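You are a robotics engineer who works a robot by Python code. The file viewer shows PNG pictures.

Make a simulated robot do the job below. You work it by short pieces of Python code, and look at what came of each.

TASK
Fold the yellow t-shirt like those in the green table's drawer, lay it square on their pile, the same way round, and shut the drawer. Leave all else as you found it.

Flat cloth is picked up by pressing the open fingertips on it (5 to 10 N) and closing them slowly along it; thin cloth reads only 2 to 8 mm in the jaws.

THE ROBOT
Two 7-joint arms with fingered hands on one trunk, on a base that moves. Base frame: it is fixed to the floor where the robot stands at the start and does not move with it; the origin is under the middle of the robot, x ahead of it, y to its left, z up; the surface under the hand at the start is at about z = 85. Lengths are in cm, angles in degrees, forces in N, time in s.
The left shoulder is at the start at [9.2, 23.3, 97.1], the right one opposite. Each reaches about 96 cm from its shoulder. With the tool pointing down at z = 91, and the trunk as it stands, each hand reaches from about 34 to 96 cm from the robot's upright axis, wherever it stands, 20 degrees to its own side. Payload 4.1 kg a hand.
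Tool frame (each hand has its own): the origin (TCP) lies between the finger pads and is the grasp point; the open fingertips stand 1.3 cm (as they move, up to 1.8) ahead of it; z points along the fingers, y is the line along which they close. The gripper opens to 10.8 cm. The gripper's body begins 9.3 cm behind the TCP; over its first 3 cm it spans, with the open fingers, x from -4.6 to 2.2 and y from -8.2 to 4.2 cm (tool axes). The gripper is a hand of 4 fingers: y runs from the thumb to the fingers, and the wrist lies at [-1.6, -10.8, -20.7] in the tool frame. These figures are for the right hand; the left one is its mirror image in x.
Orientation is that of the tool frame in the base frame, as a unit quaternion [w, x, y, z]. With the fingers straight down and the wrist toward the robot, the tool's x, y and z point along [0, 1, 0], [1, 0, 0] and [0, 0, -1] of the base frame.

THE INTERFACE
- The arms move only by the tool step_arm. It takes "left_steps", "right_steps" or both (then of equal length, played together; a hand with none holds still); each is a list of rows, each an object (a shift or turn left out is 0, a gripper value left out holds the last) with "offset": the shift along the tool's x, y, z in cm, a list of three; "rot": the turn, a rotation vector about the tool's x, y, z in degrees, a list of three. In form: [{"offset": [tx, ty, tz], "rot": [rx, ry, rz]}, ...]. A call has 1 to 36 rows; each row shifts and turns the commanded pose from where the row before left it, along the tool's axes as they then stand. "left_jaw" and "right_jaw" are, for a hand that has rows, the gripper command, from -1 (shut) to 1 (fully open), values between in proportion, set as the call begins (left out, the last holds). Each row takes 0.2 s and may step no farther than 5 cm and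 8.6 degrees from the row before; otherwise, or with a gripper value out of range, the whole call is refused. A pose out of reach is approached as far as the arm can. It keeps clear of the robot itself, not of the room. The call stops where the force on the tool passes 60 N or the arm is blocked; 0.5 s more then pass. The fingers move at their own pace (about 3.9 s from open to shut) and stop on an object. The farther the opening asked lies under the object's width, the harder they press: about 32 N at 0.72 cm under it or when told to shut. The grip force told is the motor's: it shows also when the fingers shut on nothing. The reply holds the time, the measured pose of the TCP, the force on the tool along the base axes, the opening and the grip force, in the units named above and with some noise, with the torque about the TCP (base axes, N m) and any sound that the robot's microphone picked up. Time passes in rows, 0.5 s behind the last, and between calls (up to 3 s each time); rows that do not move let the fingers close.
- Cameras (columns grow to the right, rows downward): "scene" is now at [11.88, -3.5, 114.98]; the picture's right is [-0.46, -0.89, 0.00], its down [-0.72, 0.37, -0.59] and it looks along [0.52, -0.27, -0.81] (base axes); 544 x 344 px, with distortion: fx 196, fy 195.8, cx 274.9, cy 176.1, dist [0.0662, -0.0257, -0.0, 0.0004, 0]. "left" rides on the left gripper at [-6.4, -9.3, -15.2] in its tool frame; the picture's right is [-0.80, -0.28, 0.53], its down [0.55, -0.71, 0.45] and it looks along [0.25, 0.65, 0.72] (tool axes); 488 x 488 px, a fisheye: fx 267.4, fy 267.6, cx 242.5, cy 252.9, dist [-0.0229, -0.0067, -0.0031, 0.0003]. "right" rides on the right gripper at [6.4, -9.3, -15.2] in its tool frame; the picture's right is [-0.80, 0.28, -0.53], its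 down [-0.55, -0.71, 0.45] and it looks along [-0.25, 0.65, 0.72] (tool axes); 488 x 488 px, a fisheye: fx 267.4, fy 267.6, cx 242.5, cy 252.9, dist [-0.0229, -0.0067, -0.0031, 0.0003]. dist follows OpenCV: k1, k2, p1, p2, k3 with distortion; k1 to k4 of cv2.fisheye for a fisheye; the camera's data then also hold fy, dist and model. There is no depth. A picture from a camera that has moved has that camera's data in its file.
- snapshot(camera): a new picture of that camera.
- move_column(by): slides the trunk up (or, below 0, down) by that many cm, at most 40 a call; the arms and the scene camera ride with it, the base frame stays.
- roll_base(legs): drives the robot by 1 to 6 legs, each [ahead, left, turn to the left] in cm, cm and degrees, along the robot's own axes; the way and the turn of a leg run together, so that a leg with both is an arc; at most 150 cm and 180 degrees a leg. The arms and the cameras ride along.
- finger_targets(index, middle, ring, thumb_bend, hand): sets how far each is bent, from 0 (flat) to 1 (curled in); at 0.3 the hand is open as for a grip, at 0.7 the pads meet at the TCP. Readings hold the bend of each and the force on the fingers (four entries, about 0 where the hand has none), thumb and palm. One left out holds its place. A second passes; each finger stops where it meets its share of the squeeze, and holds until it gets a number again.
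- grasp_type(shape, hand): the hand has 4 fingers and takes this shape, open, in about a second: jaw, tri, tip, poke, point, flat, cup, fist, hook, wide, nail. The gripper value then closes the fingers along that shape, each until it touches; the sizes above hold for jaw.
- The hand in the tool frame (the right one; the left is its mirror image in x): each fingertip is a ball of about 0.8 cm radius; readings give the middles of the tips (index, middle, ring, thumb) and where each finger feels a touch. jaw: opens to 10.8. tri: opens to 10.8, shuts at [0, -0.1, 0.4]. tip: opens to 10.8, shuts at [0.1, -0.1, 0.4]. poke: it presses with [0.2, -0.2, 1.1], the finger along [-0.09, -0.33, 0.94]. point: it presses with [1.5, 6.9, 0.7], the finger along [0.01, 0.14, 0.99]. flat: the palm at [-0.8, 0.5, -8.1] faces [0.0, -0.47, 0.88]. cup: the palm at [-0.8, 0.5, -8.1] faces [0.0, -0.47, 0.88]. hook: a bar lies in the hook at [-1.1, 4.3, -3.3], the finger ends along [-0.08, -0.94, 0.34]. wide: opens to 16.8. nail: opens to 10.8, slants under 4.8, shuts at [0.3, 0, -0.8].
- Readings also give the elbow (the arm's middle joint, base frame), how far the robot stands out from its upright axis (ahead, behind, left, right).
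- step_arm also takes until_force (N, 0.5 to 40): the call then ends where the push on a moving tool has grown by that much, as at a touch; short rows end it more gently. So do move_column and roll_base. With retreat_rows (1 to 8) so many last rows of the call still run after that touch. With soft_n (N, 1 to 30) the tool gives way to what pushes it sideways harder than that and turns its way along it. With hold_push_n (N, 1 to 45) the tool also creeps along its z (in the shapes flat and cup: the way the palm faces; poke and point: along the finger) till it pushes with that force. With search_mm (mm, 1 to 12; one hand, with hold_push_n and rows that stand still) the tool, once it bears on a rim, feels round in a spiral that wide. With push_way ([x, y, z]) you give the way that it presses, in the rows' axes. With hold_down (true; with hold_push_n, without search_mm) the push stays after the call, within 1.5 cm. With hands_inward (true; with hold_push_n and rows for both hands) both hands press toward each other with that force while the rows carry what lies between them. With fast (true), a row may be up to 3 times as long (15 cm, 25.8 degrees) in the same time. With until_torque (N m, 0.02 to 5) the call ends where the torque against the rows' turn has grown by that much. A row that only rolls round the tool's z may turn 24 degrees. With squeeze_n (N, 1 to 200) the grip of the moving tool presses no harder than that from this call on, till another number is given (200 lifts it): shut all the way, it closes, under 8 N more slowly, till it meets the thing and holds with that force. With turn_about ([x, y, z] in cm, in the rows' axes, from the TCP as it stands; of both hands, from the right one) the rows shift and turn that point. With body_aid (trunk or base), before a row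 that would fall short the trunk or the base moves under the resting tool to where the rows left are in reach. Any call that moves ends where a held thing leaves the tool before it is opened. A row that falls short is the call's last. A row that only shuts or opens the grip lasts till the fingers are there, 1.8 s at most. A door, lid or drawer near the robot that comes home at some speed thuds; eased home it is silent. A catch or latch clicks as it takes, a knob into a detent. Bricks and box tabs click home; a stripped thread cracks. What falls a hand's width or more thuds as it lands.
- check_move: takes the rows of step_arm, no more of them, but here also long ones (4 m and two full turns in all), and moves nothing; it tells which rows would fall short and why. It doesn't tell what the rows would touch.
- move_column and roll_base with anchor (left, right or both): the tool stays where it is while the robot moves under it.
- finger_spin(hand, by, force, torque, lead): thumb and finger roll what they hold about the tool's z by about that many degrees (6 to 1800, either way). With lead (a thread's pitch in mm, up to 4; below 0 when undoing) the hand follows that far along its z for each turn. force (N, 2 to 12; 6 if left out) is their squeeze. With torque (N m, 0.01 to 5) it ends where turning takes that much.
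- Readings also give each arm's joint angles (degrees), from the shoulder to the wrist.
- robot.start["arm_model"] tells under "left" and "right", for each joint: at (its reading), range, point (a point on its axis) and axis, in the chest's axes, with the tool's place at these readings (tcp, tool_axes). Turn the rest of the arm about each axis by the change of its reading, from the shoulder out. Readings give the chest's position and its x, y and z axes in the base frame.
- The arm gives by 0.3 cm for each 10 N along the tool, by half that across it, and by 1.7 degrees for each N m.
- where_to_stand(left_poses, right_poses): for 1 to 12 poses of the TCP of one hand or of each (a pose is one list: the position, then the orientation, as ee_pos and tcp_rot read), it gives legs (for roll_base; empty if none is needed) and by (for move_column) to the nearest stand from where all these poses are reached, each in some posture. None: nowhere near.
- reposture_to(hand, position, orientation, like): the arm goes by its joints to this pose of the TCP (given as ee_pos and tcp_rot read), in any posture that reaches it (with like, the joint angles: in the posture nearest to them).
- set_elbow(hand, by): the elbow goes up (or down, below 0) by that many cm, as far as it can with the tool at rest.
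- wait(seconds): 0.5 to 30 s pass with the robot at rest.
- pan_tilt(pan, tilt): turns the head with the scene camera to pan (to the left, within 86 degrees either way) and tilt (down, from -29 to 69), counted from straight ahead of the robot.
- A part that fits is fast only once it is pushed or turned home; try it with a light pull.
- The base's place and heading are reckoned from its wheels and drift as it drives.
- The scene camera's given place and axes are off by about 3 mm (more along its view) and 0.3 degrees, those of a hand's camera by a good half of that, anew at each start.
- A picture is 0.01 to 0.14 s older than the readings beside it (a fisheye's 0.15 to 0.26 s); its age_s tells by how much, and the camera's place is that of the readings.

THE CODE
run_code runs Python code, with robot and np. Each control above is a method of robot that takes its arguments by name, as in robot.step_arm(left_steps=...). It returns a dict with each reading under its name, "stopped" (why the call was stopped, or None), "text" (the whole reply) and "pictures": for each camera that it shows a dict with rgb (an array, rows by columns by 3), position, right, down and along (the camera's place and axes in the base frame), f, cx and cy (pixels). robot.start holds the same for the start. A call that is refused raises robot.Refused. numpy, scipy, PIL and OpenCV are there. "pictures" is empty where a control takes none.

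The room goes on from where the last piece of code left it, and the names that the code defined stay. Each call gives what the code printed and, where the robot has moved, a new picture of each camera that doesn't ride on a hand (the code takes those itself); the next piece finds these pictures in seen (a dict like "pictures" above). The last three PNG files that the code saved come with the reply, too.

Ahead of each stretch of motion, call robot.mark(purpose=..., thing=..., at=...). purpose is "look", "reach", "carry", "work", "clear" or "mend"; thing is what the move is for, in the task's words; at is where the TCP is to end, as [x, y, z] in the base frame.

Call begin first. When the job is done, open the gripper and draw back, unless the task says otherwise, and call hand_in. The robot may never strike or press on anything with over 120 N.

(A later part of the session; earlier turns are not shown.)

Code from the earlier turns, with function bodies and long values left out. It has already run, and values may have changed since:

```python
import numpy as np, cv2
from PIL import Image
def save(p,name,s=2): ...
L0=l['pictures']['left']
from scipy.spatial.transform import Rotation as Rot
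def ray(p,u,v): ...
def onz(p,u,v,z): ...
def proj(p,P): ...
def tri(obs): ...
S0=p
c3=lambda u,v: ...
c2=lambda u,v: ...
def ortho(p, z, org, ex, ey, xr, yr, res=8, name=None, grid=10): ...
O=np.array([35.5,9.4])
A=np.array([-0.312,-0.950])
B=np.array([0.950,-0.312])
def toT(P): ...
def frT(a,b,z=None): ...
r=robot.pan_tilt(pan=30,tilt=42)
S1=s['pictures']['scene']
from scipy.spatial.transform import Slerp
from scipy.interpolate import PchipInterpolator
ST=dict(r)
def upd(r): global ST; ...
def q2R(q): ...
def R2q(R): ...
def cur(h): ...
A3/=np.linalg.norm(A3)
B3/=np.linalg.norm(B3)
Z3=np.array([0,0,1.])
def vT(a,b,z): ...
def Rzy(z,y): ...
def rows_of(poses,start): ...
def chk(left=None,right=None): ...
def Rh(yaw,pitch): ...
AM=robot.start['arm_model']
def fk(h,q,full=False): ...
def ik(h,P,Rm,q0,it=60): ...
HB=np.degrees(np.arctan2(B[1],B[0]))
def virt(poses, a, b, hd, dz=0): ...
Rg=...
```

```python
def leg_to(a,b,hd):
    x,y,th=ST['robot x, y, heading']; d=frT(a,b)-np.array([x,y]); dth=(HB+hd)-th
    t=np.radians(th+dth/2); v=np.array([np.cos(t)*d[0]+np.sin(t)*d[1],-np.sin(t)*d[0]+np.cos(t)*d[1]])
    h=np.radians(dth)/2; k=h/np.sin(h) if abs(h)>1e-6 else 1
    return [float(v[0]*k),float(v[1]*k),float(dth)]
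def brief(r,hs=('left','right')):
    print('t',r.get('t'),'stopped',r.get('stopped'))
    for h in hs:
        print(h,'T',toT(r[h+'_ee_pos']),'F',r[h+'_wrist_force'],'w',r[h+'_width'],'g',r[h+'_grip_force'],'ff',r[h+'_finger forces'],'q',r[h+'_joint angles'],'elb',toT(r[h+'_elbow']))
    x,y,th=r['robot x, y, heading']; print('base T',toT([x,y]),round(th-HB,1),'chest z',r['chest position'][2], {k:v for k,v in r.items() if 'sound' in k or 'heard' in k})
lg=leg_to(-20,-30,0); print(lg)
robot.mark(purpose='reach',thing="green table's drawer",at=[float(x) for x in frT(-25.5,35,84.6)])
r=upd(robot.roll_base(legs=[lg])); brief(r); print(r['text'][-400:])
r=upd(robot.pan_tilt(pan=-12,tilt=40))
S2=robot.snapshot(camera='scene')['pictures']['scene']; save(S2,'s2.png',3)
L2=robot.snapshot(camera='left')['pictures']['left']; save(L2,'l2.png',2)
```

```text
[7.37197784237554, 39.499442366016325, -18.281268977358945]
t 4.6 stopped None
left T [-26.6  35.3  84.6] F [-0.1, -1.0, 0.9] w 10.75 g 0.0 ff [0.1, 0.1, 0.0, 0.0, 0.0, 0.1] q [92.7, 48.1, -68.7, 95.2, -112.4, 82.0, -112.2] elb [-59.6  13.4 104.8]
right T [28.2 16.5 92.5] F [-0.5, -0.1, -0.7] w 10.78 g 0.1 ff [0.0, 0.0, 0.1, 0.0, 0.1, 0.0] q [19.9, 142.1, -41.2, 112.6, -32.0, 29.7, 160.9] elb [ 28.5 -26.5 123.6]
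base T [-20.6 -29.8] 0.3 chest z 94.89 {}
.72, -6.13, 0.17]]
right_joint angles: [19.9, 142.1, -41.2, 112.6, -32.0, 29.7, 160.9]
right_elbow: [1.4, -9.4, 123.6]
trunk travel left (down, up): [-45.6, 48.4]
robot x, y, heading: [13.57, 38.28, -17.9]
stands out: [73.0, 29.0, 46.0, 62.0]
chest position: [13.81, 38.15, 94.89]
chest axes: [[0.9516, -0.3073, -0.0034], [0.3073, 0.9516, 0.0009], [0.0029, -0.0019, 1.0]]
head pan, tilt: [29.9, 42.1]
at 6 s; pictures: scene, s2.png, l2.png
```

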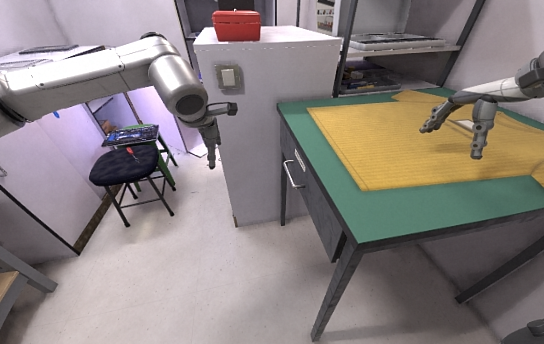

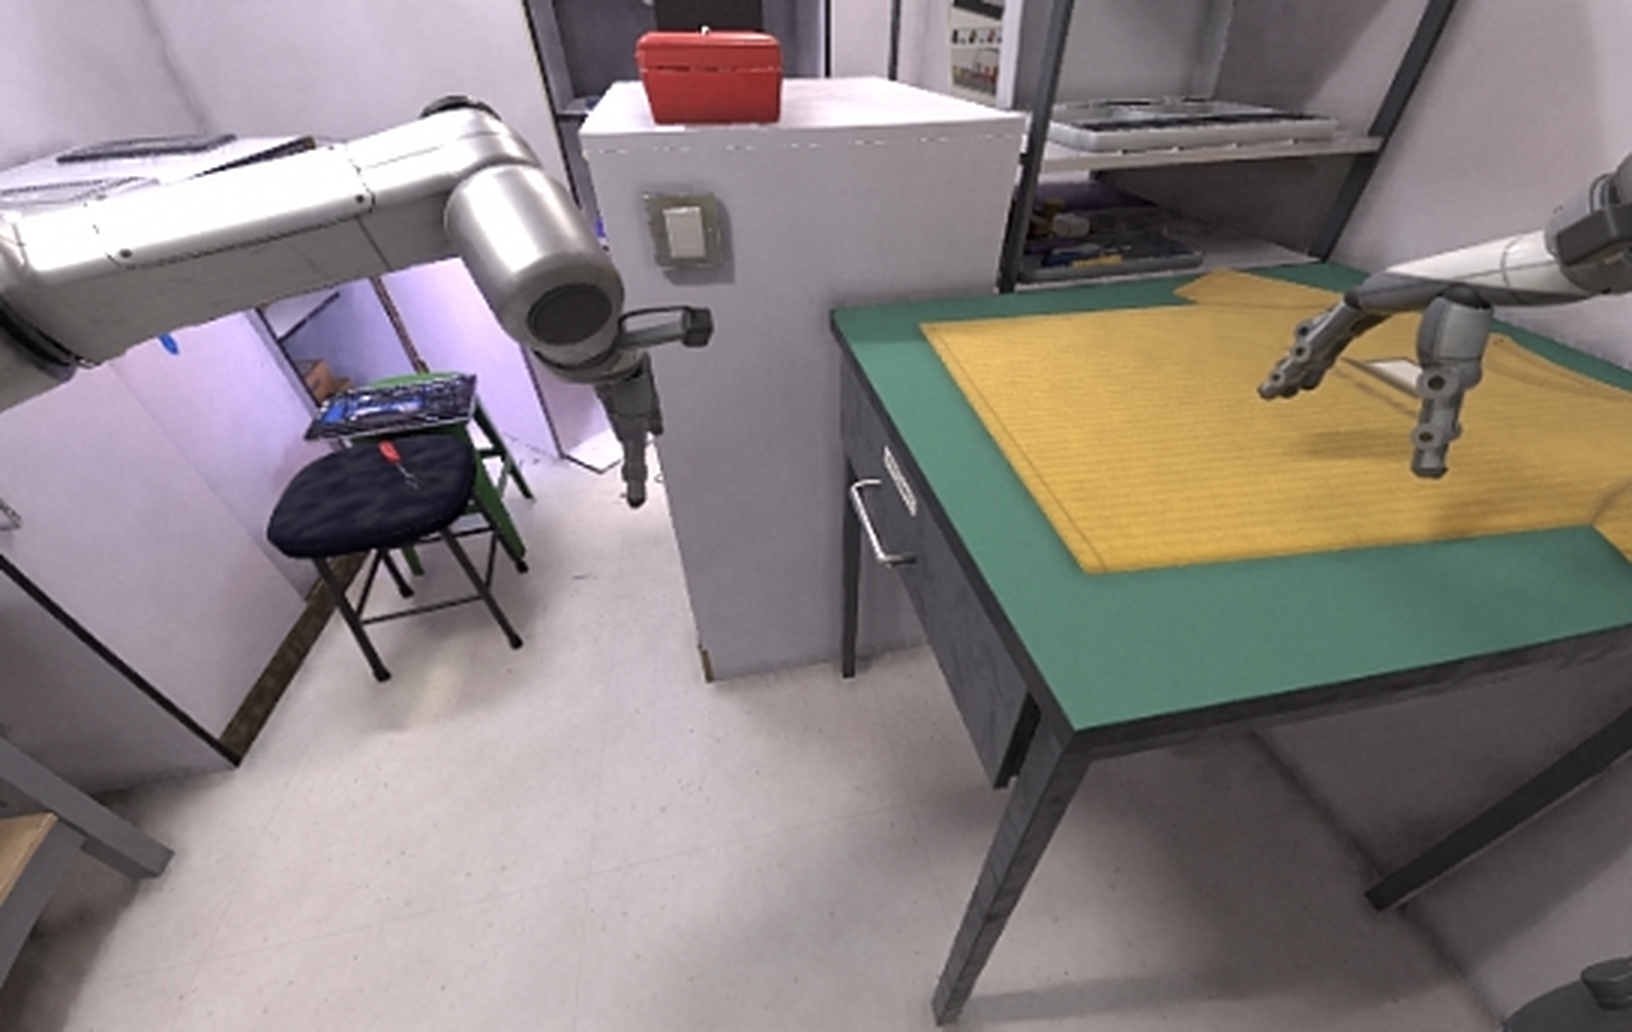

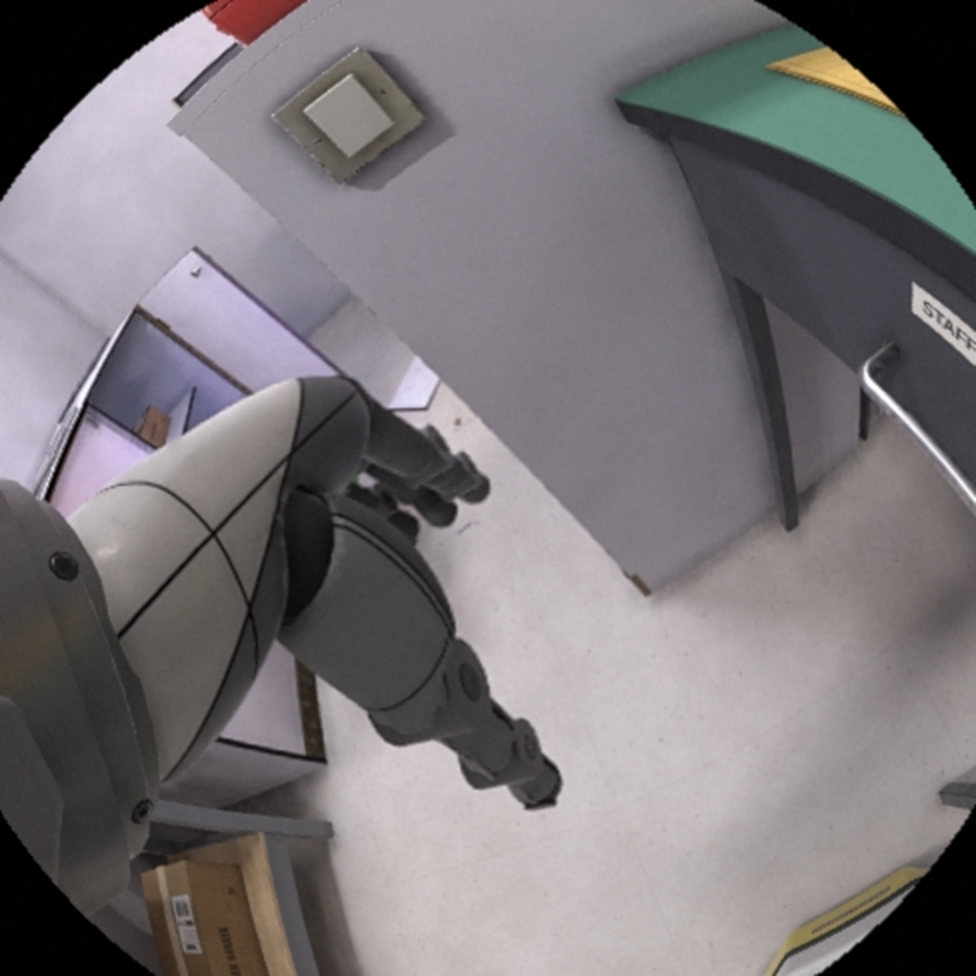

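```python
def crop(p,u0,v0,u1,v1,s,name):
    im=Image.fromarray(np.asarray(p['rgb']).astype(np.uint8)[v0:v1,u0:u1]); im.resize((im.width*s,im.height*s),Image.BICUBIC).save(name)
crop(S2,265,135,335,205,12,'a.png'); crop(L2,410,140,488,270,7,'b.png')
for n,o in dict(farbend=[(S2,*c3(853,488)),(L2,*c2(868,374))],farfoot=[(S2,*c3(879,482)),(L2,*c2(892,348))],nearbend=[(S2,*c3(884,560)),(L0,*c2(648,684))],corner=[(S2,*c3(832,310)),(L2,*c2(615,98))],hem=[(S2,*c3(919,324)),(L2,*c2(765,68))],label=[(S2,*c3(885,446)),(L2,*c2(912,282))]).items():
    X,e=tri(o); print(n,toT(X),e)
for n,(u,v) in dict(tblNL=(1075,730),tblFL=(832,310),hemN=(1087,573),hemF=(919,324),tblFR=(1330,264)).items():
    P=onz(S2,*c3(u,v),85); print(n,P.round(1),toT(P))
def onplane(p,u,v,n,d):
    o,w=ray(p,u,v); return o+w*(d-o@n)/(w@n)
O3=np.array([O[0],O[1],0])
for a_ in (-3.5,-3,-2.5):
    print(a_,[toT(onplane(p_,*uv,A3,O3@A3+a_)) for p_,uv in [(S2,c3(856,497)),(S2,c3(880,552)),(L2,c2(880,395)),(L2,c2(972,497)),(L0,c2(620,490)),(L0,c2(643,660))]])
```

```text
farbend [-3.6 41.4 73.2] [0.21, 0.21]
farfoot [-0.2 42.2 72.8] [0.45, 0.45]
nearbend [-3.4 28.2 73.3] [0.18, 0.18]
corner [ 0.7 73.5 83.5] [0.13, 0.13]
hem [11.  62.6 84.4] [0.34, 0.34]
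label [-0.1 40.7 79.2] [0.26, 0.26]
tblNL [35.4  9.9 85. ] [-0.5 -0.2 85. ]
tblFL [101.9 -12.3  85. ] [-0.1 69.9 85. ]
hemN [44.3 -1.2 85. ] [ 7.3 11.7 85. ]
hemF [ 91.1 -20.2  85. ] [10.7 62.  85. ]
tblFR [ 76.3 -93.1  85. ] [84.7 70.7 85. ]
-3.5 [array([-3.5, 39.7, 73.2]), array([-3.5, 28.9, 73.7]), array([-3.5, 40.4, 71.7]), array([-3.5, 31.5, 71.7]), array([-3.5, 40.4, 72.9]), array([-3.5, 29.5, 73.8])]
-3 [array([-3. , 41.5, 71.8]), array([-3. , 30.4, 72.3]), array([-3. , 40.8, 70.8]), array([-3. , 31.7, 70.8]), array([-3. , 39.1, 74.9]), array([-3. , 29. , 75.7])]
-2.5 [array([-2.5, 43.3, 70.4]), array([-2.5, 31.8, 70.9]), array([-2.5, 41.3, 70. ]), array([-2.5, 31.9, 70. ]), array([-2.5, 37.8, 76.9]), array([-2.5, 28.5, 77.6])]
at 6 s; pictures: a.png, b.png
```

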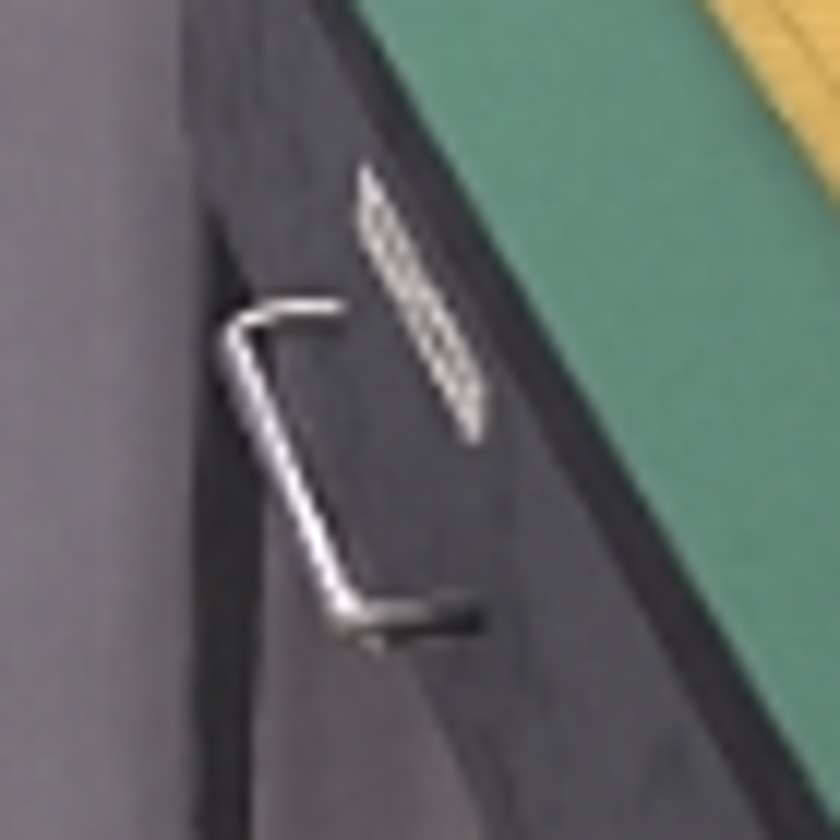

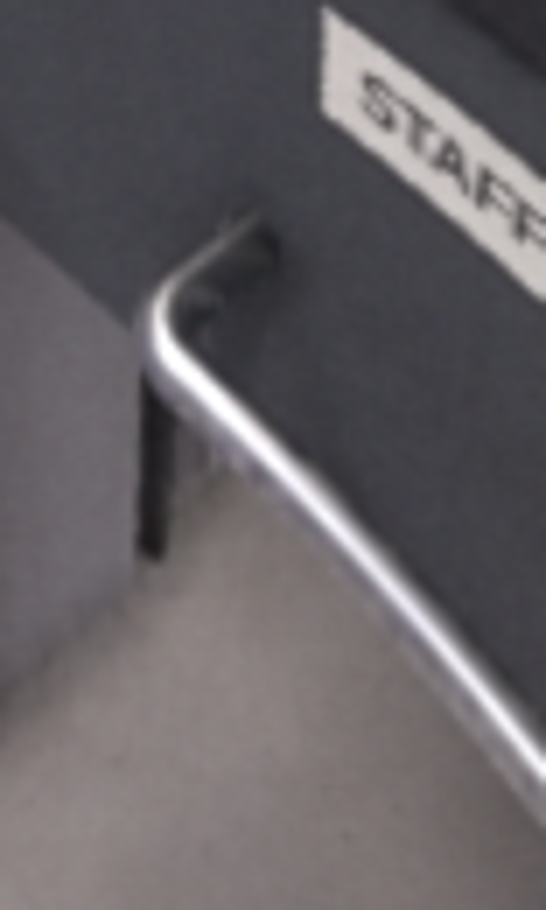

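```python
from scipy.interpolate import CubicSpline
def curve(wps,kind='pchip'):
    Ps=np.array([w[0] for w in wps]); Rs=Rot.concatenate([w[1] for w in wps])
    d=[max(np.linalg.norm(Ps[i+1]-Ps[i]),np.degrees((Rs[i].inv()*Rs[i+1]).magnitude())*5/8.6,1e-3) for i in range(len(Ps)-1)]
    return Ps,Rs,np.array(d)
def ease(n,ramp=2.0):
    i=np.arange(n)+0.5; v=np.minimum(1,np.minimum(i+0.5,n-i+0.5)/(ramp+1)); return np.cumsum(v)/v.sum()
def plan(W,step=4.0,n=None,ramp=2.0):
    # W: {hand:[(P,R),...]} waypoints (same count for both), from the present pose
    C={h:curve([cur(h)]+list(w)) for h,w in W.items()}
    d=np.max([c[2] for c in C.values()],0); s=np.r_[0,np.cumsum(d)]
    n0=n or max(1,int(np.ceil(s[-1]/step)))
    while True:
        u=np.clip(ease(n0,ramp)*s[-1],0,s[-1]); out={}; ok=True
        for h,(Ps,Rs,_) in C.items():
            P=PchipInterpolator(s,Ps)(u) if len(s)>2 else Ps[0]+np.outer(u/s[-1],Ps[1]-Ps[0])
            R_=Slerp(s,Rs)(u); out[h]=[(P[i],R_[i]) for i in range(n0)]
            rw=rows_of(out[h],cur(h))
            if max(np.linalg.norm(x['offset']) for x in rw)>(4.95 if n else min(4.95,step*1.05)) or max(np.linalg.norm(x['rot']) for x in rw)>8.5: ok=False
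        if ok: return out
        n0+=1
def run(pl,check=False,still=0,**kw):
    k={}
    for h,ps in pl.items(): k[h+'_steps']=rows_of(ps,cur(h))+[{'offset':[0,0,0]}]*still
    if check:
        return robot.check_move(**k)['text']
    return upd(robot.step_arm(**k,**kw))
def jaw(w): return float(np.clip(w/10.8*2-1,-1,1))
def L(P): return [round(float(x),1) for x in P]
Rg=Rh(8,15)
pl=plan({'left':[(frT(-11,33.6,74.6),Rg)]})
print(len(pl['left']),run(pl,check=True))
robot.mark(purpose='reach',thing="drawer handle",at=L(frT(-3,34.3,72.9)))
r=run(pl,left_jaw=jaw(5.5)); brief(r,('left',))
L3=robot.snapshot(camera='left')['pictures']['left']; save(L3,'l3.png',2)
```

```text
16 every row is in reach
left fingertips at the last pose, as now bent (base frame): [[69.6, 7.7, 80.5], [71.5, 7.4, 80.6], [73.3, 7.4, 80.7], [71.8, 10.7, 68.8]]
t 10.1 stopped None
left T [-11.1  33.6  74.7] F [-0.7, -0.7, -0.4] w 5.44 g 0.1 ff [0.0, 0.0, 0.0, 0.0, 0.0, 0.0] q [63.4, 35.4, -74.4, 71.2, -147.0, -49.9, -135.6] elb [-57.8  12.6  83.5]
base T [-20.6 -29.8] 0.3 chest z 94.87 {}
at 10 s; pictures: scene, l3.png
```

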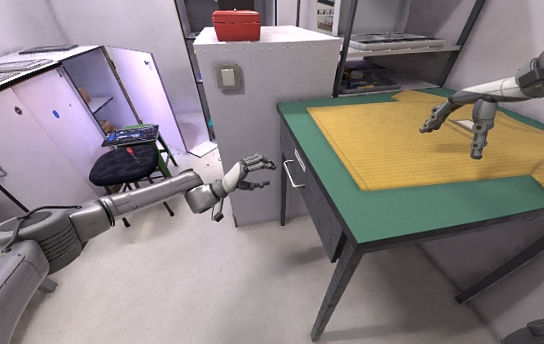

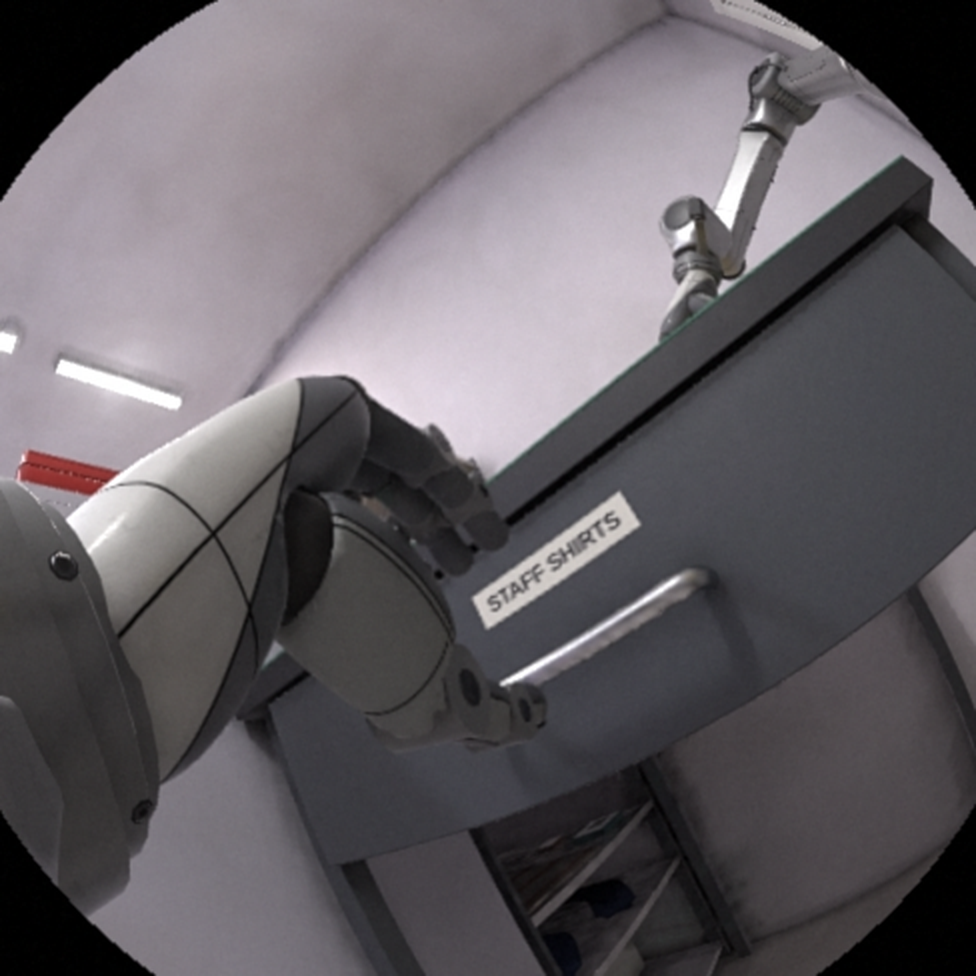

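```python
def line_tri(obs):
    # bar along b: solve (a,z)
    M=[];y=[]
    for p_,uv in obs:
        o,d=ray(p_,*uv); oa=(o-O3)@A3; da=d@A3; n=np.array([d[2],-da]); n/=np.linalg.norm(n)
        M.append(n); y.append(n@[oa,o[2]])
    M=np.array(M);y=np.array(y); x=np.linalg.lstsq(M,y,rcond=None)[0]; return x.round(2),(M@x-y).round(2)
print(line_tri([(L3,c2(600,641)),(L3,c2(540,677)),(L2,c2(925,448)),(S2,(265+285/12,135+480/12))]))
print(line_tri([(L3,c2(600,641)),(L3,c2(540,677)),(L2,c2(925,448))]))
for o in ([(L3,*c2(473,598)),(L2,*c2(912,282))],[(L3,*c2(903,157)),(S2,*c3(1075,730))]):
    X,e=tri(o); print(toT(X),e)
print([toT(onplane(L3,*c2(*uv),A3,O3@A3)) for uv in [(897,226),(337,866),(268,708),(709,580)]])
```

```text
(array([-3.97, 72.93]), array([ 0.05,  0.04, -0.5 ,  0.48]))
(array([-4.53, 72.9 ]), array([ 0.01, -0.01,  0.  ]))
[-0.7 40.1 79.6] [0.07, 0.07]
[-0.4 -0.2 84.9] [0.04, 0.04]
[array([ 0. ,  5.3, 81.8]), array([-0. , 63.8, 66.7]), array([ 0. , 65. , 82.1]), array([-0. , 27.9, 73.1])]
at 10 s; pictures: none, as the robot has not moved
```

```python
pl=plan({'left':[(frT(-3.6,34.3,72.75),Rg)]},step=2.5)
r=run(pl); brief(r,('left',))
r=upd(robot.step_arm(left_steps=[{'offset':[0,0,0]}]*2,left_jaw=-1)); brief(r,('left',)); print(r['left_fingertips'])
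L4=robot.snapshot(camera='left')['pictures']['left']; save(L4,'l3.png',2)
print(chk(left=[(frT(a_,34.3,72.75),Rg) for a_ in (-10,-20,-30,-40,-45,-50)])['text'])
```

```text
t 11.3 stopped None
left T [-3.6 34.3 72.8] F [-0.6, 0.0, 2.5] w 5.44 g 0.1 ff [0.0, 0.0, 0.1, 0.0, 0.1, 0.1] q [65.8, 24.4, -76.8, 60.7, -145.2, -50.6, -137.8] elb [-50.6  14.2  82.3]
base T [-20.6 -29.8] 0.3 chest z 94.87 {}
t 14.4 stopped None
left T [-3.3 34.3 72.7] F [-0.6, -6.1, 2.7] w 0.38 g 31.9 ff [15.6, 7.1, 4.1, 0.0, 27.2, 0.1] q [65.8, 24.2, -76.8, 60.5, -145.3, -50.5, -138.1] elb [-50.4  14.3  82.2]
base T [-20.6 -29.8] 0.3 chest z 94.86 {}
[[-0.67, 0.7, 0.39], [1.02, 0.97, 0.38], [2.76, 1.46, -0.12], [-0.12, -0.75, 0.17]]
every row is in reach
left fingertips at the last pose, as now bent (base frame): [[83.1, 46.0, 73.4], [84.8, 45.6, 73.7], [86.5, 45.7, 74.2], [83.8, 46.4, 72.1]]
at 14 s; pictures: scene, l3.png
```

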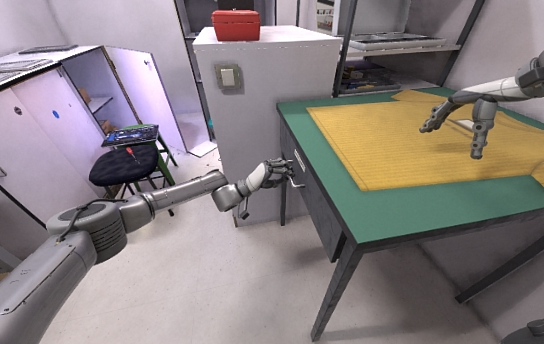

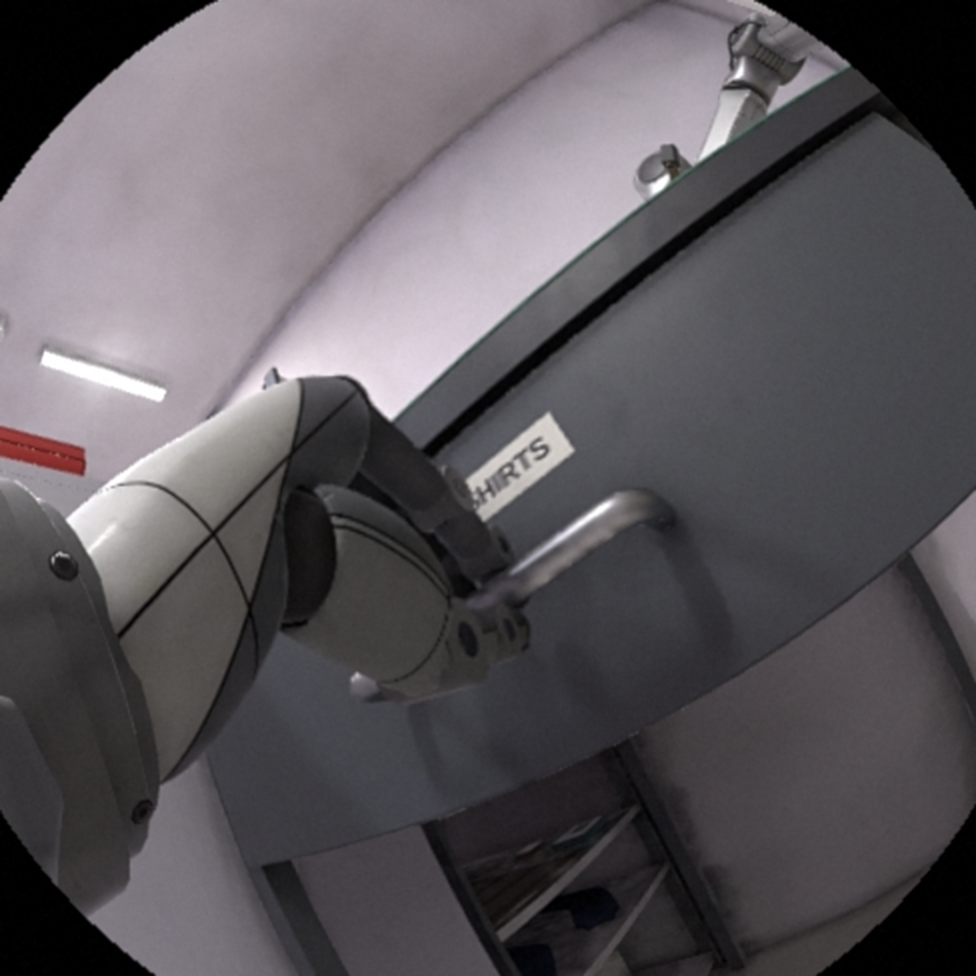

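```python
P,Rc=cur('left')
robot.mark(purpose='work',thing="green table's drawer",at=L(P-28*A3))
pl=plan({'left':[(P-28*A3,Rc)]},step=2.0,ramp=3)
r=run(pl,soft_n=8); brief(r,('left',)); print(r['text'][-300:])
S5=robot.snapshot(camera='scene')['pictures']['scene']; save(S5,'s5.png',3)
```

```text
t 18.3 stopped None
left T [-30.7  34.2  72.6] F [-8.3, -21.7, 3.7] w 0.29 g 32.0 ff [17.7, 8.0, 4.0, 0.0, 27.1, 0.0] q [59.7, 51.2, -78.0, 66.9, -149.0, -70.2, -127.4] elb [-67.3   8.   85.9]
base T [-20.6 -29.8] 0.3 chest z 94.86 {}
of: [60.0, -360.0]
trunk travel left (down, up): [-45.6, 48.4]
robot x, y, heading: [13.57, 38.28, -17.9]
stands out: [72.0, 29.0, 53.0, 62.0]
chest position: [13.75, 38.0, 94.86]
chest axes: [[0.9515, -0.3075, -0.0033], [0.3075, 0.9515, 0.0028], [0.0023, -0.0036, 1.0]]
head pan, tilt: [-11.9, 40.0]
at 18 s; pictures: scene, s5.png
```

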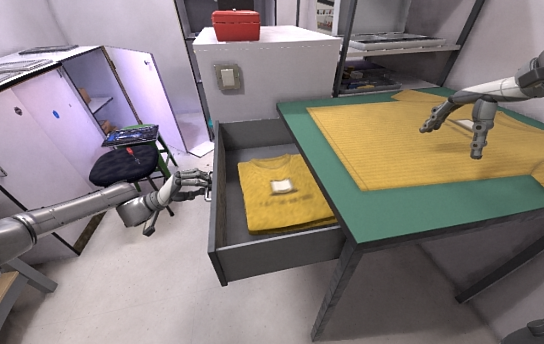

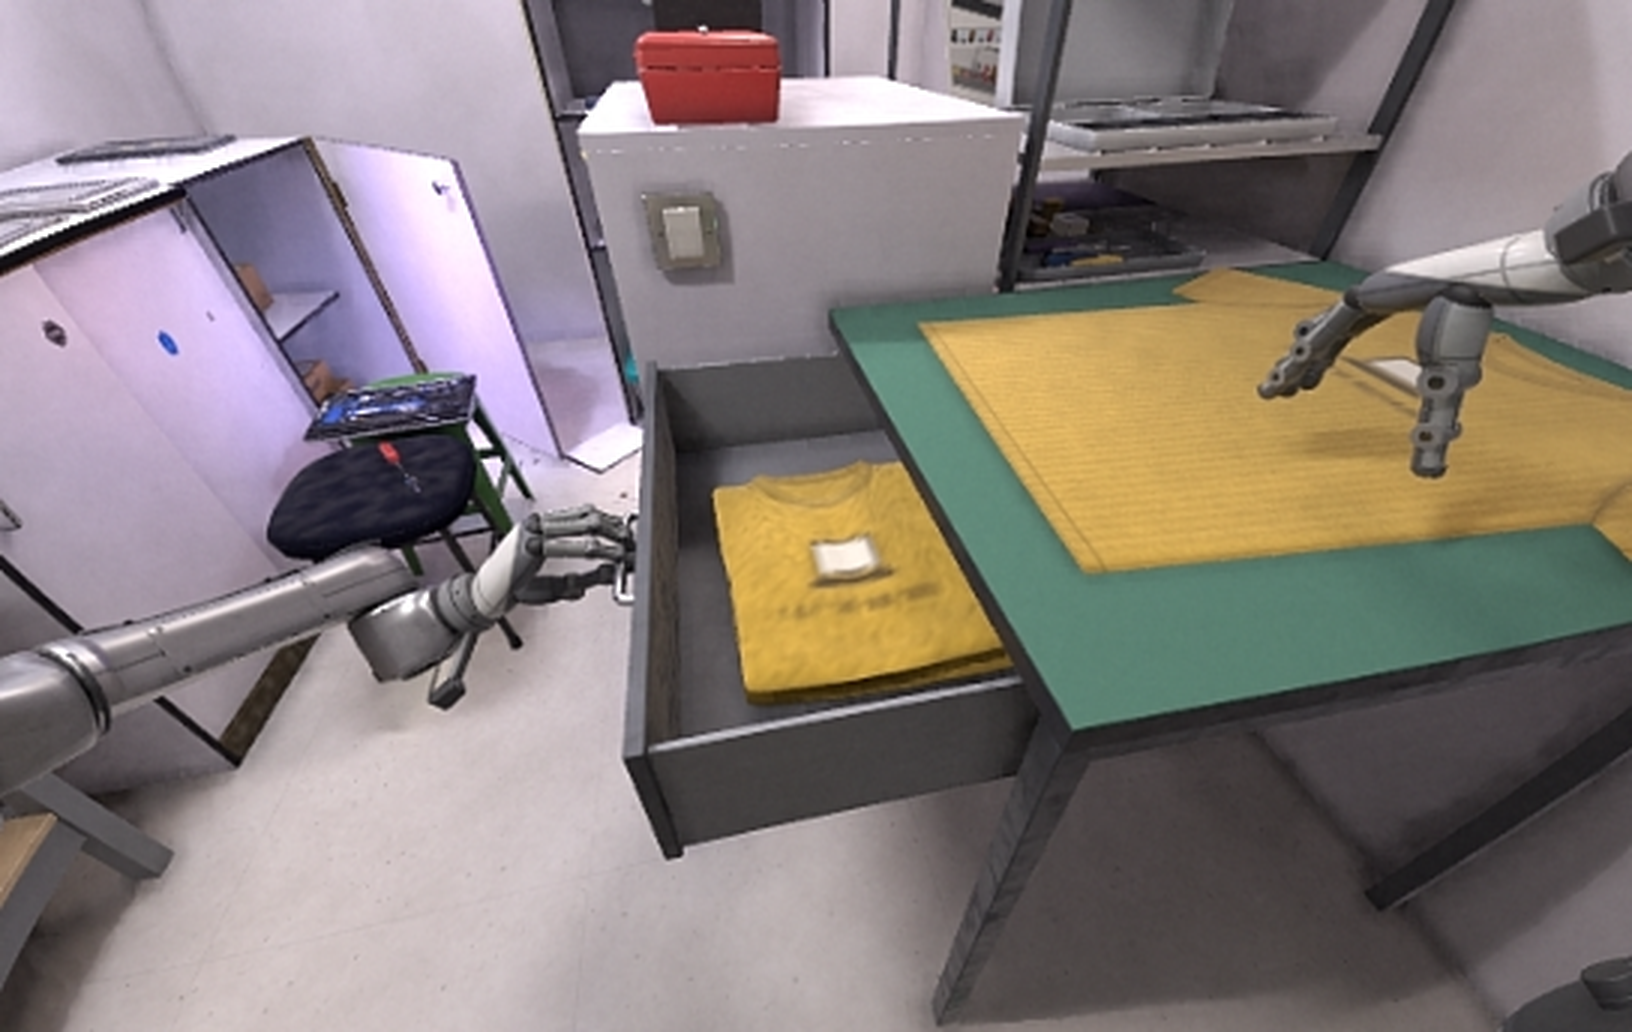

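```python
print(r['text'])
P,Rc=cur('left')
robot.mark(purpose='work',thing="green table's drawer",at=L(P-14*A3))
pl=plan({'left':[(P-14*A3,Rc)]},step=1.2,ramp=1)
r=run(pl,soft_n=8,until_force=32); brief(r,('left',)); print(r['text'][:300])
S5=robot.snapshot(camera='scene')['pictures']['scene']; save(S5,'s5.png',3)
```

```text
t: 18.3
left_ee_pos: [77.59, 27.91, 72.63]
left_tcp_rot: [0.606, 0.79, -0.073, -0.054]
left_wrist_force: [-8.3, -21.7, 3.7]
left_moment: [0.98, -0.69, -0.17]
left_width: 0.29
left_grip_force: 32.0
left_shape: jaw
left_bend: [0.7, 0.68, 0.66, 0.69]
left_finger forces: [17.7, 8.0, 4.0, 0.0, 27.1, 0.0]
left_fingertips: [[-0.81, 0.77, 0.36], [1.03, 1.08, 0.43], [2.74, 1.48, -0.08], [-0.12, -0.75, 0.17]]
left_touch: [[-0.78, 0.69, -0.26], [1.03, 0.72, 0.03], [2.84, 0.86, -0.12], [-0.04, -0.28, -0.28]]
left_joint angles: [59.7, 51.2, -78.0, 66.9, -149.0, -70.2, -127.4]
left_elbow: [64.1, 70.8, 85.9]
right_ee_pos: [42.29, -22.67, 92.41]
right_tcp_rot: [-0.002, 0.809, 0.588, 0.002]
right_wrist_force: [0.5, 0.3, 0.1]
right_moment: [-0.05, 0.13, 0.09]
right_width: 10.78
right_grip_force: 0.1
right_shape: jaw
right_bend: [0.3, 0.3, 0.3, 0.3]
right_finger forces: [0.0, 0.0, 0.0, 0.1, 0.1, 0.0]
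right_fingertips: [[0.96, 6.11, 0.35], [-1.07, 6.24, 0.5], [-2.8, 6.29, -0.01], [-0.72, -6.13, 0.17]]
right_joint angles: [19.8, 142.1, -41.1, 112.6, -32.0, 29.7, 160.9]
right_elbow: [1.4, -9.4, 123.61]
left joints allow a turn about the tool's z of: [60.0, -360.0]
trunk travel left (down, up): [-45.6, 48.4]
robot x, y, heading: [13.57, 38.28, -17.9]
stands out: [72.0, 29.0, 53.0, 62.0]
chest position: [13.75, 38.0, 94.86]
chest axes: [[0.9515, -0.3075, -0.0033], [0.3075, 0.9515, 0.0028], [0.0023, -0.0036, 1.0]]
head pan, tilt: [-11.9, 40.0]
t 24.4 stopped None
left T [-44.7  34.2  72.6] F [-10.9, -19.3, 1.8] w 0.29 g 32.0 ff [18.2, 8.2, 3.5, 0.0, 27.0, 0.1] q [55.9, 57.0, -75.6, 54.2, -151.3, -87.6, -119.1] elb [-70.6   5.1  86.2]
base T [-20.6 -29.8] 0.3 chest z 94.87 {}
t: 24.4
left_ee_pos: [81.95, 41.23, 72.62]
left_tcp_rot: [0.614, 0.784, -0.074, -0.05]
left_wrist_force: [-10.9, -19.3, 1.8]
left_moment: [0.54, -0.65, -0.02]
left_width: 0.29
left_grip_force: 32.0
left_shape: jaw
left_bend: [0.7, 0.68, 0.66, 0.69]
left_finger forces: [18.2, 8.2, 3.5, 0.0, 27.0, 0.1
at 24 s; pictures: scene, s5.png
```

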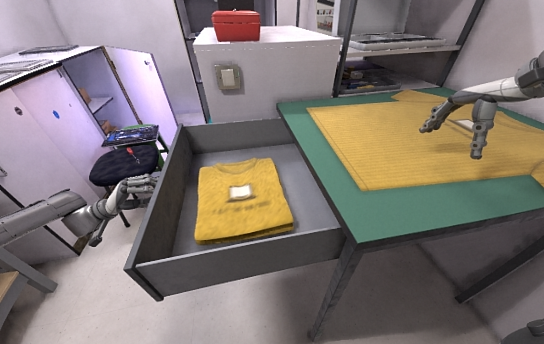

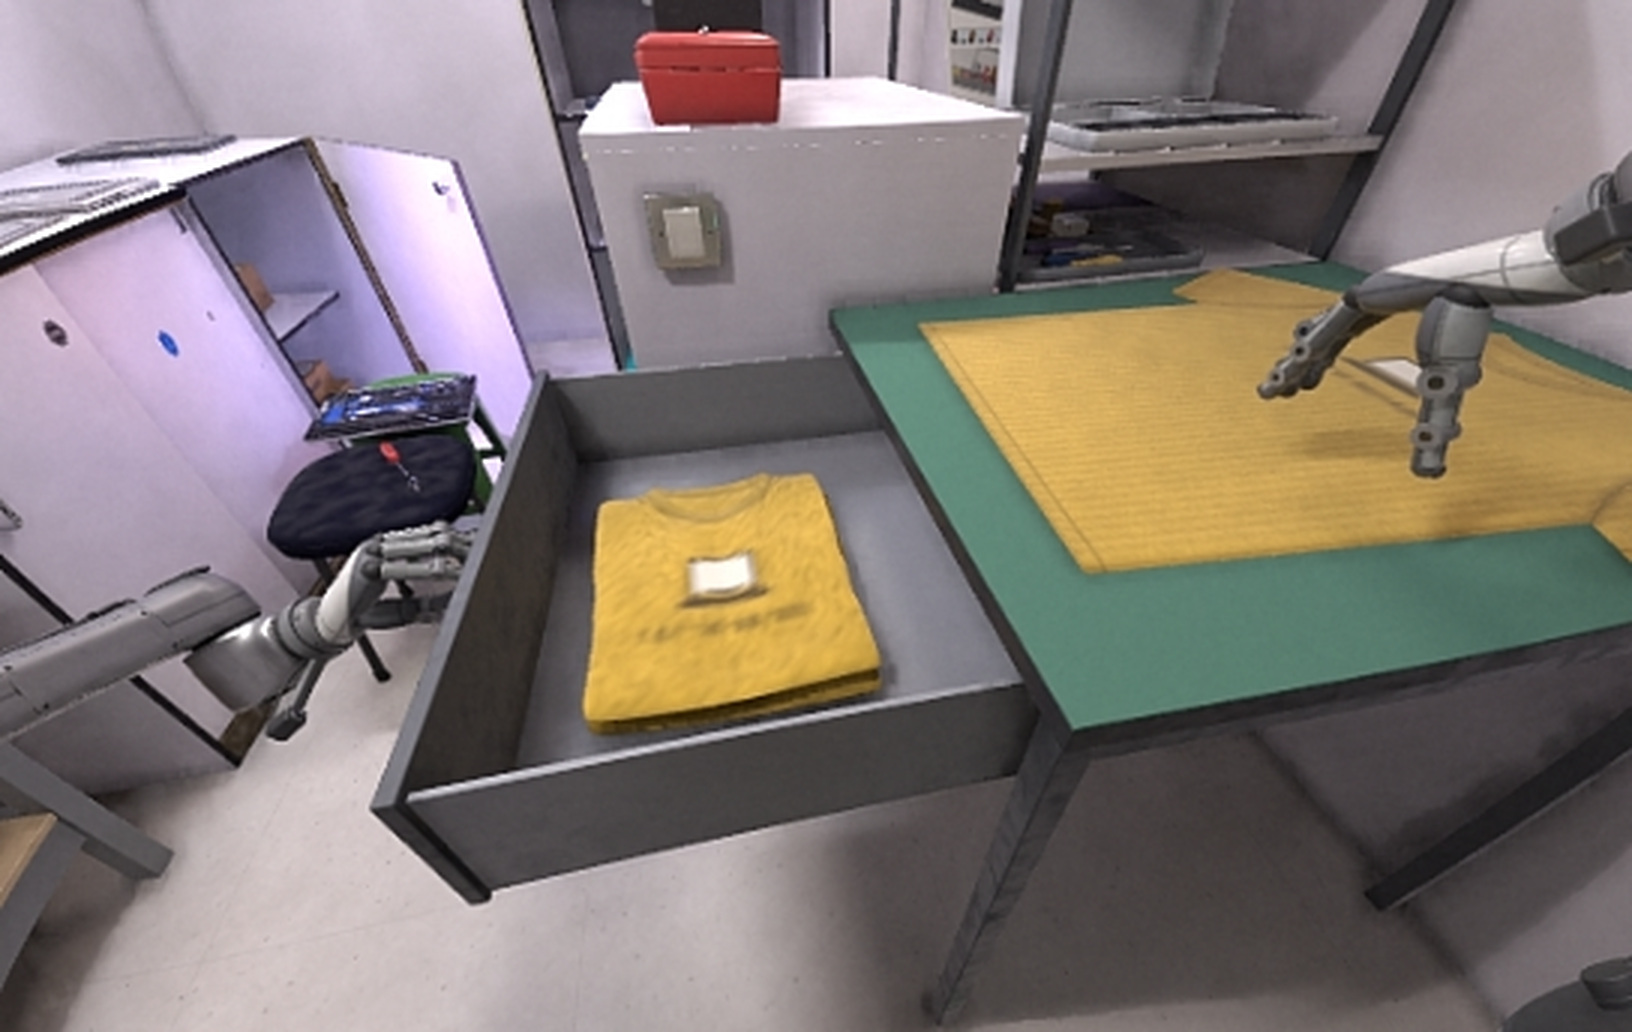

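```python
for z in (70,72,74):
    print(z,[toT(onz(S5,*c3(*uv),z)) for uv in [(598,503),(815,476),(879,668),(585,718)]])
RD=Rzy(-Z3,B3)
P,Rc=cur('left')
robot.mark(purpose='clear',thing="drawer handle",at=L(frT(-42,26,99)))
r=upd(robot.step_arm(left_steps=[{'offset':[0,0,0]}],left_jaw=jaw(4.0))); brief(r,('left',))
P,Rc=cur('left')
sl=Slerp([0,1],Rot.concatenate([Rc,RD]))
pl=plan({'left':[(frT(-49.5,33,73.6),Rc),(frT(-52,29,86),sl(0.35)),(frT(-42,26,99),RD)]})
print(len(pl['left']),run(pl,check=True))
```

```text
70 [array([-35.3,  49.3,  70. ]), array([-6.7, 49.6, 70. ]), array([-6.7, 16.8, 70. ]), array([-33.7,  17.1,  70. ])]
72 [array([-34.6,  46.5,  72. ]), array([-7.2, 46.8, 72. ]), array([-7.2, 15.4, 72. ]), array([-33. ,  15.6,  72. ])]
74 [array([-33.9,  43.7,  74. ]), array([-7.7, 44. , 74. ]), array([-7.7, 14. , 74. ]), array([-32.4,  14.2,  74. ])]
t 27.2 stopped None
left T [-44.5  34.2  72.5] F [-0.8, -0.3, 1.8] w 4.03 g 0.0 ff [0.0, 0.0, 0.1, 0.0, 0.1, 0.0] q [56.0, 56.9, -75.6, 54.7, -151.5, -87.1, -119.5] elb [-70.5   5.2  86.2]
base T [-20.6 -29.8] 0.3 chest z 94.87 {}
17 left hand would fall short: row 10, 11, 12, 13, 14, 15, 16, 17 (row 10: joint 3, 5 at its end (1 is at the shoulder); short by 1.3 cm and 5.0 degrees; another posture of the arm reaches the last pose; with body_aid the robot looks for a place from which the rows are in reach)
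left fingertips at the last pose, as now bent (base frame): [[76.2, 40.6, 98.9], [76.8, 42.3, 98.9], [77.5, 44.0, 99.3], [71.3, 43.2, 99.0]]
at 27 s; pictures: scene
```

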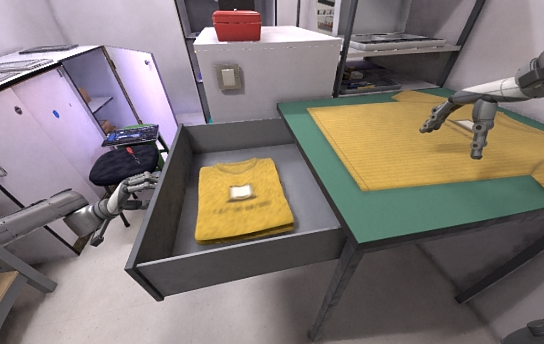

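```python
def chest(): return np.array(ST['chest position'],float), np.array(ST['chest axes'],float).T
def fkW(h,q):
    c,M=chest(); P,Rm=fk(h,q); return c+M@P, Rot.from_matrix(M@Rm)
def ikW(h,P,R_,q0):
    c,M=chest(); return ik(h,M.T@(P-c),M.T@R_.as_matrix(),q0)
print(ST['chest axes'])
c_,M_=chest(); print(M_)
for h in ('left','right'):
    P,R_=fkW(h,ST[h+'_joint angles']); print(P.round(1),ST[h+'_ee_pos'])
```

```text
[[0.9516, -0.3074, -0.0031], [0.3074, 0.9516, 0.0002], [0.0029, -0.0012, 1.0]]
[[ 9.516e-01  3.074e-01  2.900e-03]
 [-3.074e-01  9.516e-01 -1.200e-03]
 [-3.100e-03  2.000e-04  1.000e+00]]
[81.7 41.2 72.7] [81.88, 40.97, 72.5]
[ 42.1 -22.3  92.7] [42.35, -22.52, 92.5]
at 27 s; pictures: none, as the robot has not moved
```

```python
q0=np.array(ST['left_joint angles'])
qs=[92.7,48.1,-68.7,95.2,-112.5,81.9,-112.2]
def Rp(pitch,yaw=0):
    # tool down, pitched so that the fingers point ahead (+b) by 'pitch'; yawed about the vertical
    p_=np.radians(pitch); R_=Rzy(np.sin(p_)*B3-np.cos(p_)*Z3, np.cos(p_)*B3+np.sin(p_)*Z3)
    return Rot.from_euler('z',yaw,degrees=True)*R_
for tgt,Rt in [(frT(-42,26,99),Rp(0)),(frT(-38,26,97),Rp(0,-15)),(frT(-36,28,96),Rp(10,-25))]:
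    q1,e1,e2=ikW('left',tgt,Rt,qs); print(q1.round(0),e1,e2)
    P,Rc=cur('left')
    qm,e1,e2=ikW('left',frT(-50,33,78),Rc,q0)
    mids=[fkW('left',qm+(q1-qm)*t) for t in (0.25,0.5,0.75)]
    print([toT(m[0]) for m in mids])
    for name,wps in [('j',[(frT(-49.5,33.5,74),Rc)]+mids+[(tgt,Rt)]),
                ('c',[(frT(-49.5,33.5,74),Rc),(frT(-50,32,88),mids[0][1]),(frT(-46,30,95),mids[1][1]),((frT(-46,30,98)+tgt)/2,mids[2][1]),(tgt,Rt)])]:
        pl=plan({'left':wps}); print(name,len(pl['left']),run(pl,check=True).split('\n')[0][:200])
```

```text
[ 107.   77.  -73.  107.  -91.   82. -125.] 1.4888583356622763e-14 2.801161157929969e-14
[array([-44.4,  47. ,  88.9]), array([-41.3,  50.8,  95.9]), array([-39.2,  43. ,  98. ])]
j 25 every row is in reach
c 20 left hand would fall short: row 12, 13, 14, 15, 16, 17, 18, 19 (row 12: joint 7 at its end (1 is at the shoulder); short by 1.2 cm and 6.0 degrees; another posture of the arm reaches the last pose; wi
[ 101.   74.  -69.  107.  -89.   75. -136.] 2.864633583298495e-14 8.649699548750538e-15
[array([-43.7,  46.6,  88.5]), array([-39.4,  50.3,  94.9]), array([-36. ,  42.6,  96.6])]
j 24 left hand would fall short: row 19, 20, 21, 22, 23, 24 (row 19: joint 3 at its end (1 is at the shoulder); short by 2.3 cm and 6.0 degrees; another posture of the arm reaches the last pose; with body_
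c 20 every row is in reach
[  95.   76.  -65.  110.  -94.   63. -142.] 2.2403409359891383e-14 1.8969870903782078e-14
[array([-43.5,  45.1,  87.9]), array([-38.8,  48.7,  94.4]), array([-35. ,  42.3,  96.4])]
j 22 every row is in reach
c 20 every row is in reach
at 27 s; pictures: scene
```

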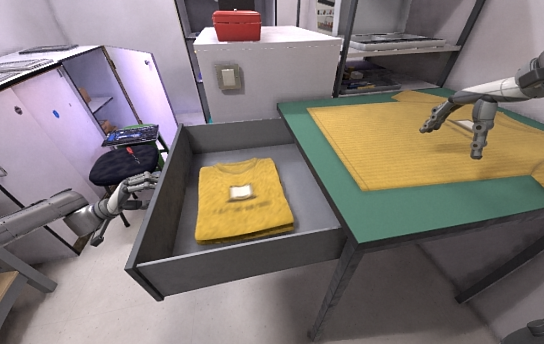

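```python
tgt,Rt=frT(-38,26,97),Rp(0,-15)
q1,e1,e2=ikW('left',tgt,Rt,qs)
mids=[fkW('left',qm+(q1-qm)*t) for t in (0.25,0.5,0.75)]
pl=plan({'left':[(frT(-49.5,33.5,74),Rc),(frT(-50,32,88),mids[0][1]),(frT(-46,30,95),mids[1][1]),((frT(-46,30,98)+tgt)/2,mids[2][1]),(tgt,Rt)]})
print([tuple(toT(x[0])) for x in pl['left']])
robot.mark(purpose='clear',thing="drawer handle",at=L(tgt))
r=run(pl); brief(r,('left',))
L6=robot.snapshot(camera='left')['pictures']['left']; save(L6,'l6.png',2)
S6=robot.snapshot(camera='scene')['pictures']['scene']; crop(S6,170,130,330,260,7,'s6.png')
```

```text
[(np.float64(-46.1), np.float64(34.0), np.float64(72.7)), (np.float64(-48.9), np.float64(33.6), np.float64(73.5)), (np.float64(-49.8), np.float64(33.4), np.float64(75.5)), (np.float64(-50.0), np.float64(33.0), np.float64(78.9)), (np.float64(-50.1), np.float64(32.6), np.float64(83.0)), (np.float64(-50.1), np.float64(32.2), np.float64(86.6)), (np.float64(-49.8), np.float64(31.8), np.float64(89.2)), (np.float64(-48.9), np.float64(31.2), np.float64(91.5)), (np.float64(-47.5), np.float64(30.7), np.float64(93.4)), (np.float64(-46.2), np.float64(30.1), np.float64(94.8)), (np.float64(-45.2), np.float64(29.6), np.float64(95.7)), (np.float64(-44.2), np.float64(29.1), np.float64(96.6)), (np.float64(-43.2), np.float64(28.6), np.float64(97.2)), (np.float64(-42.2), np.float64(28.1), np.float64(97.5)), (np.float64(-41.3), np.float64(27.6), np.float64(97.5)), (np.float64(-40.4), np.float64(27.2), np.float64(97.5)), (np.float64(-39.6), np.float64(26.8), np.float64(97.4)), (np.float64(-38.8), np.float64(26.4), np.float64(97.3)), (np.float64(-38.2), np.float64(26.1), np.float64(97.1)), (np.float64(-38.0), np.float64(26.0), np.float64(97.0))]
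t 32.2 stopped None
left T [-39.   26.3  97.3] F [1.6, 0.7, 0.7] w 4.03 g 0.0 ff [0.1, 0.1, 0.1, 0.0, 0.0, 0.0] q [84.5, 69.1, -43.6, 106.4, -95.8, 89.6, -138.2] elb [-71.7   4.5 105.2]
base T [-20.6 -29.8] 0.3 chest z 94.97 {}
at 32 s; pictures: scene, l6.png, s6.png
```

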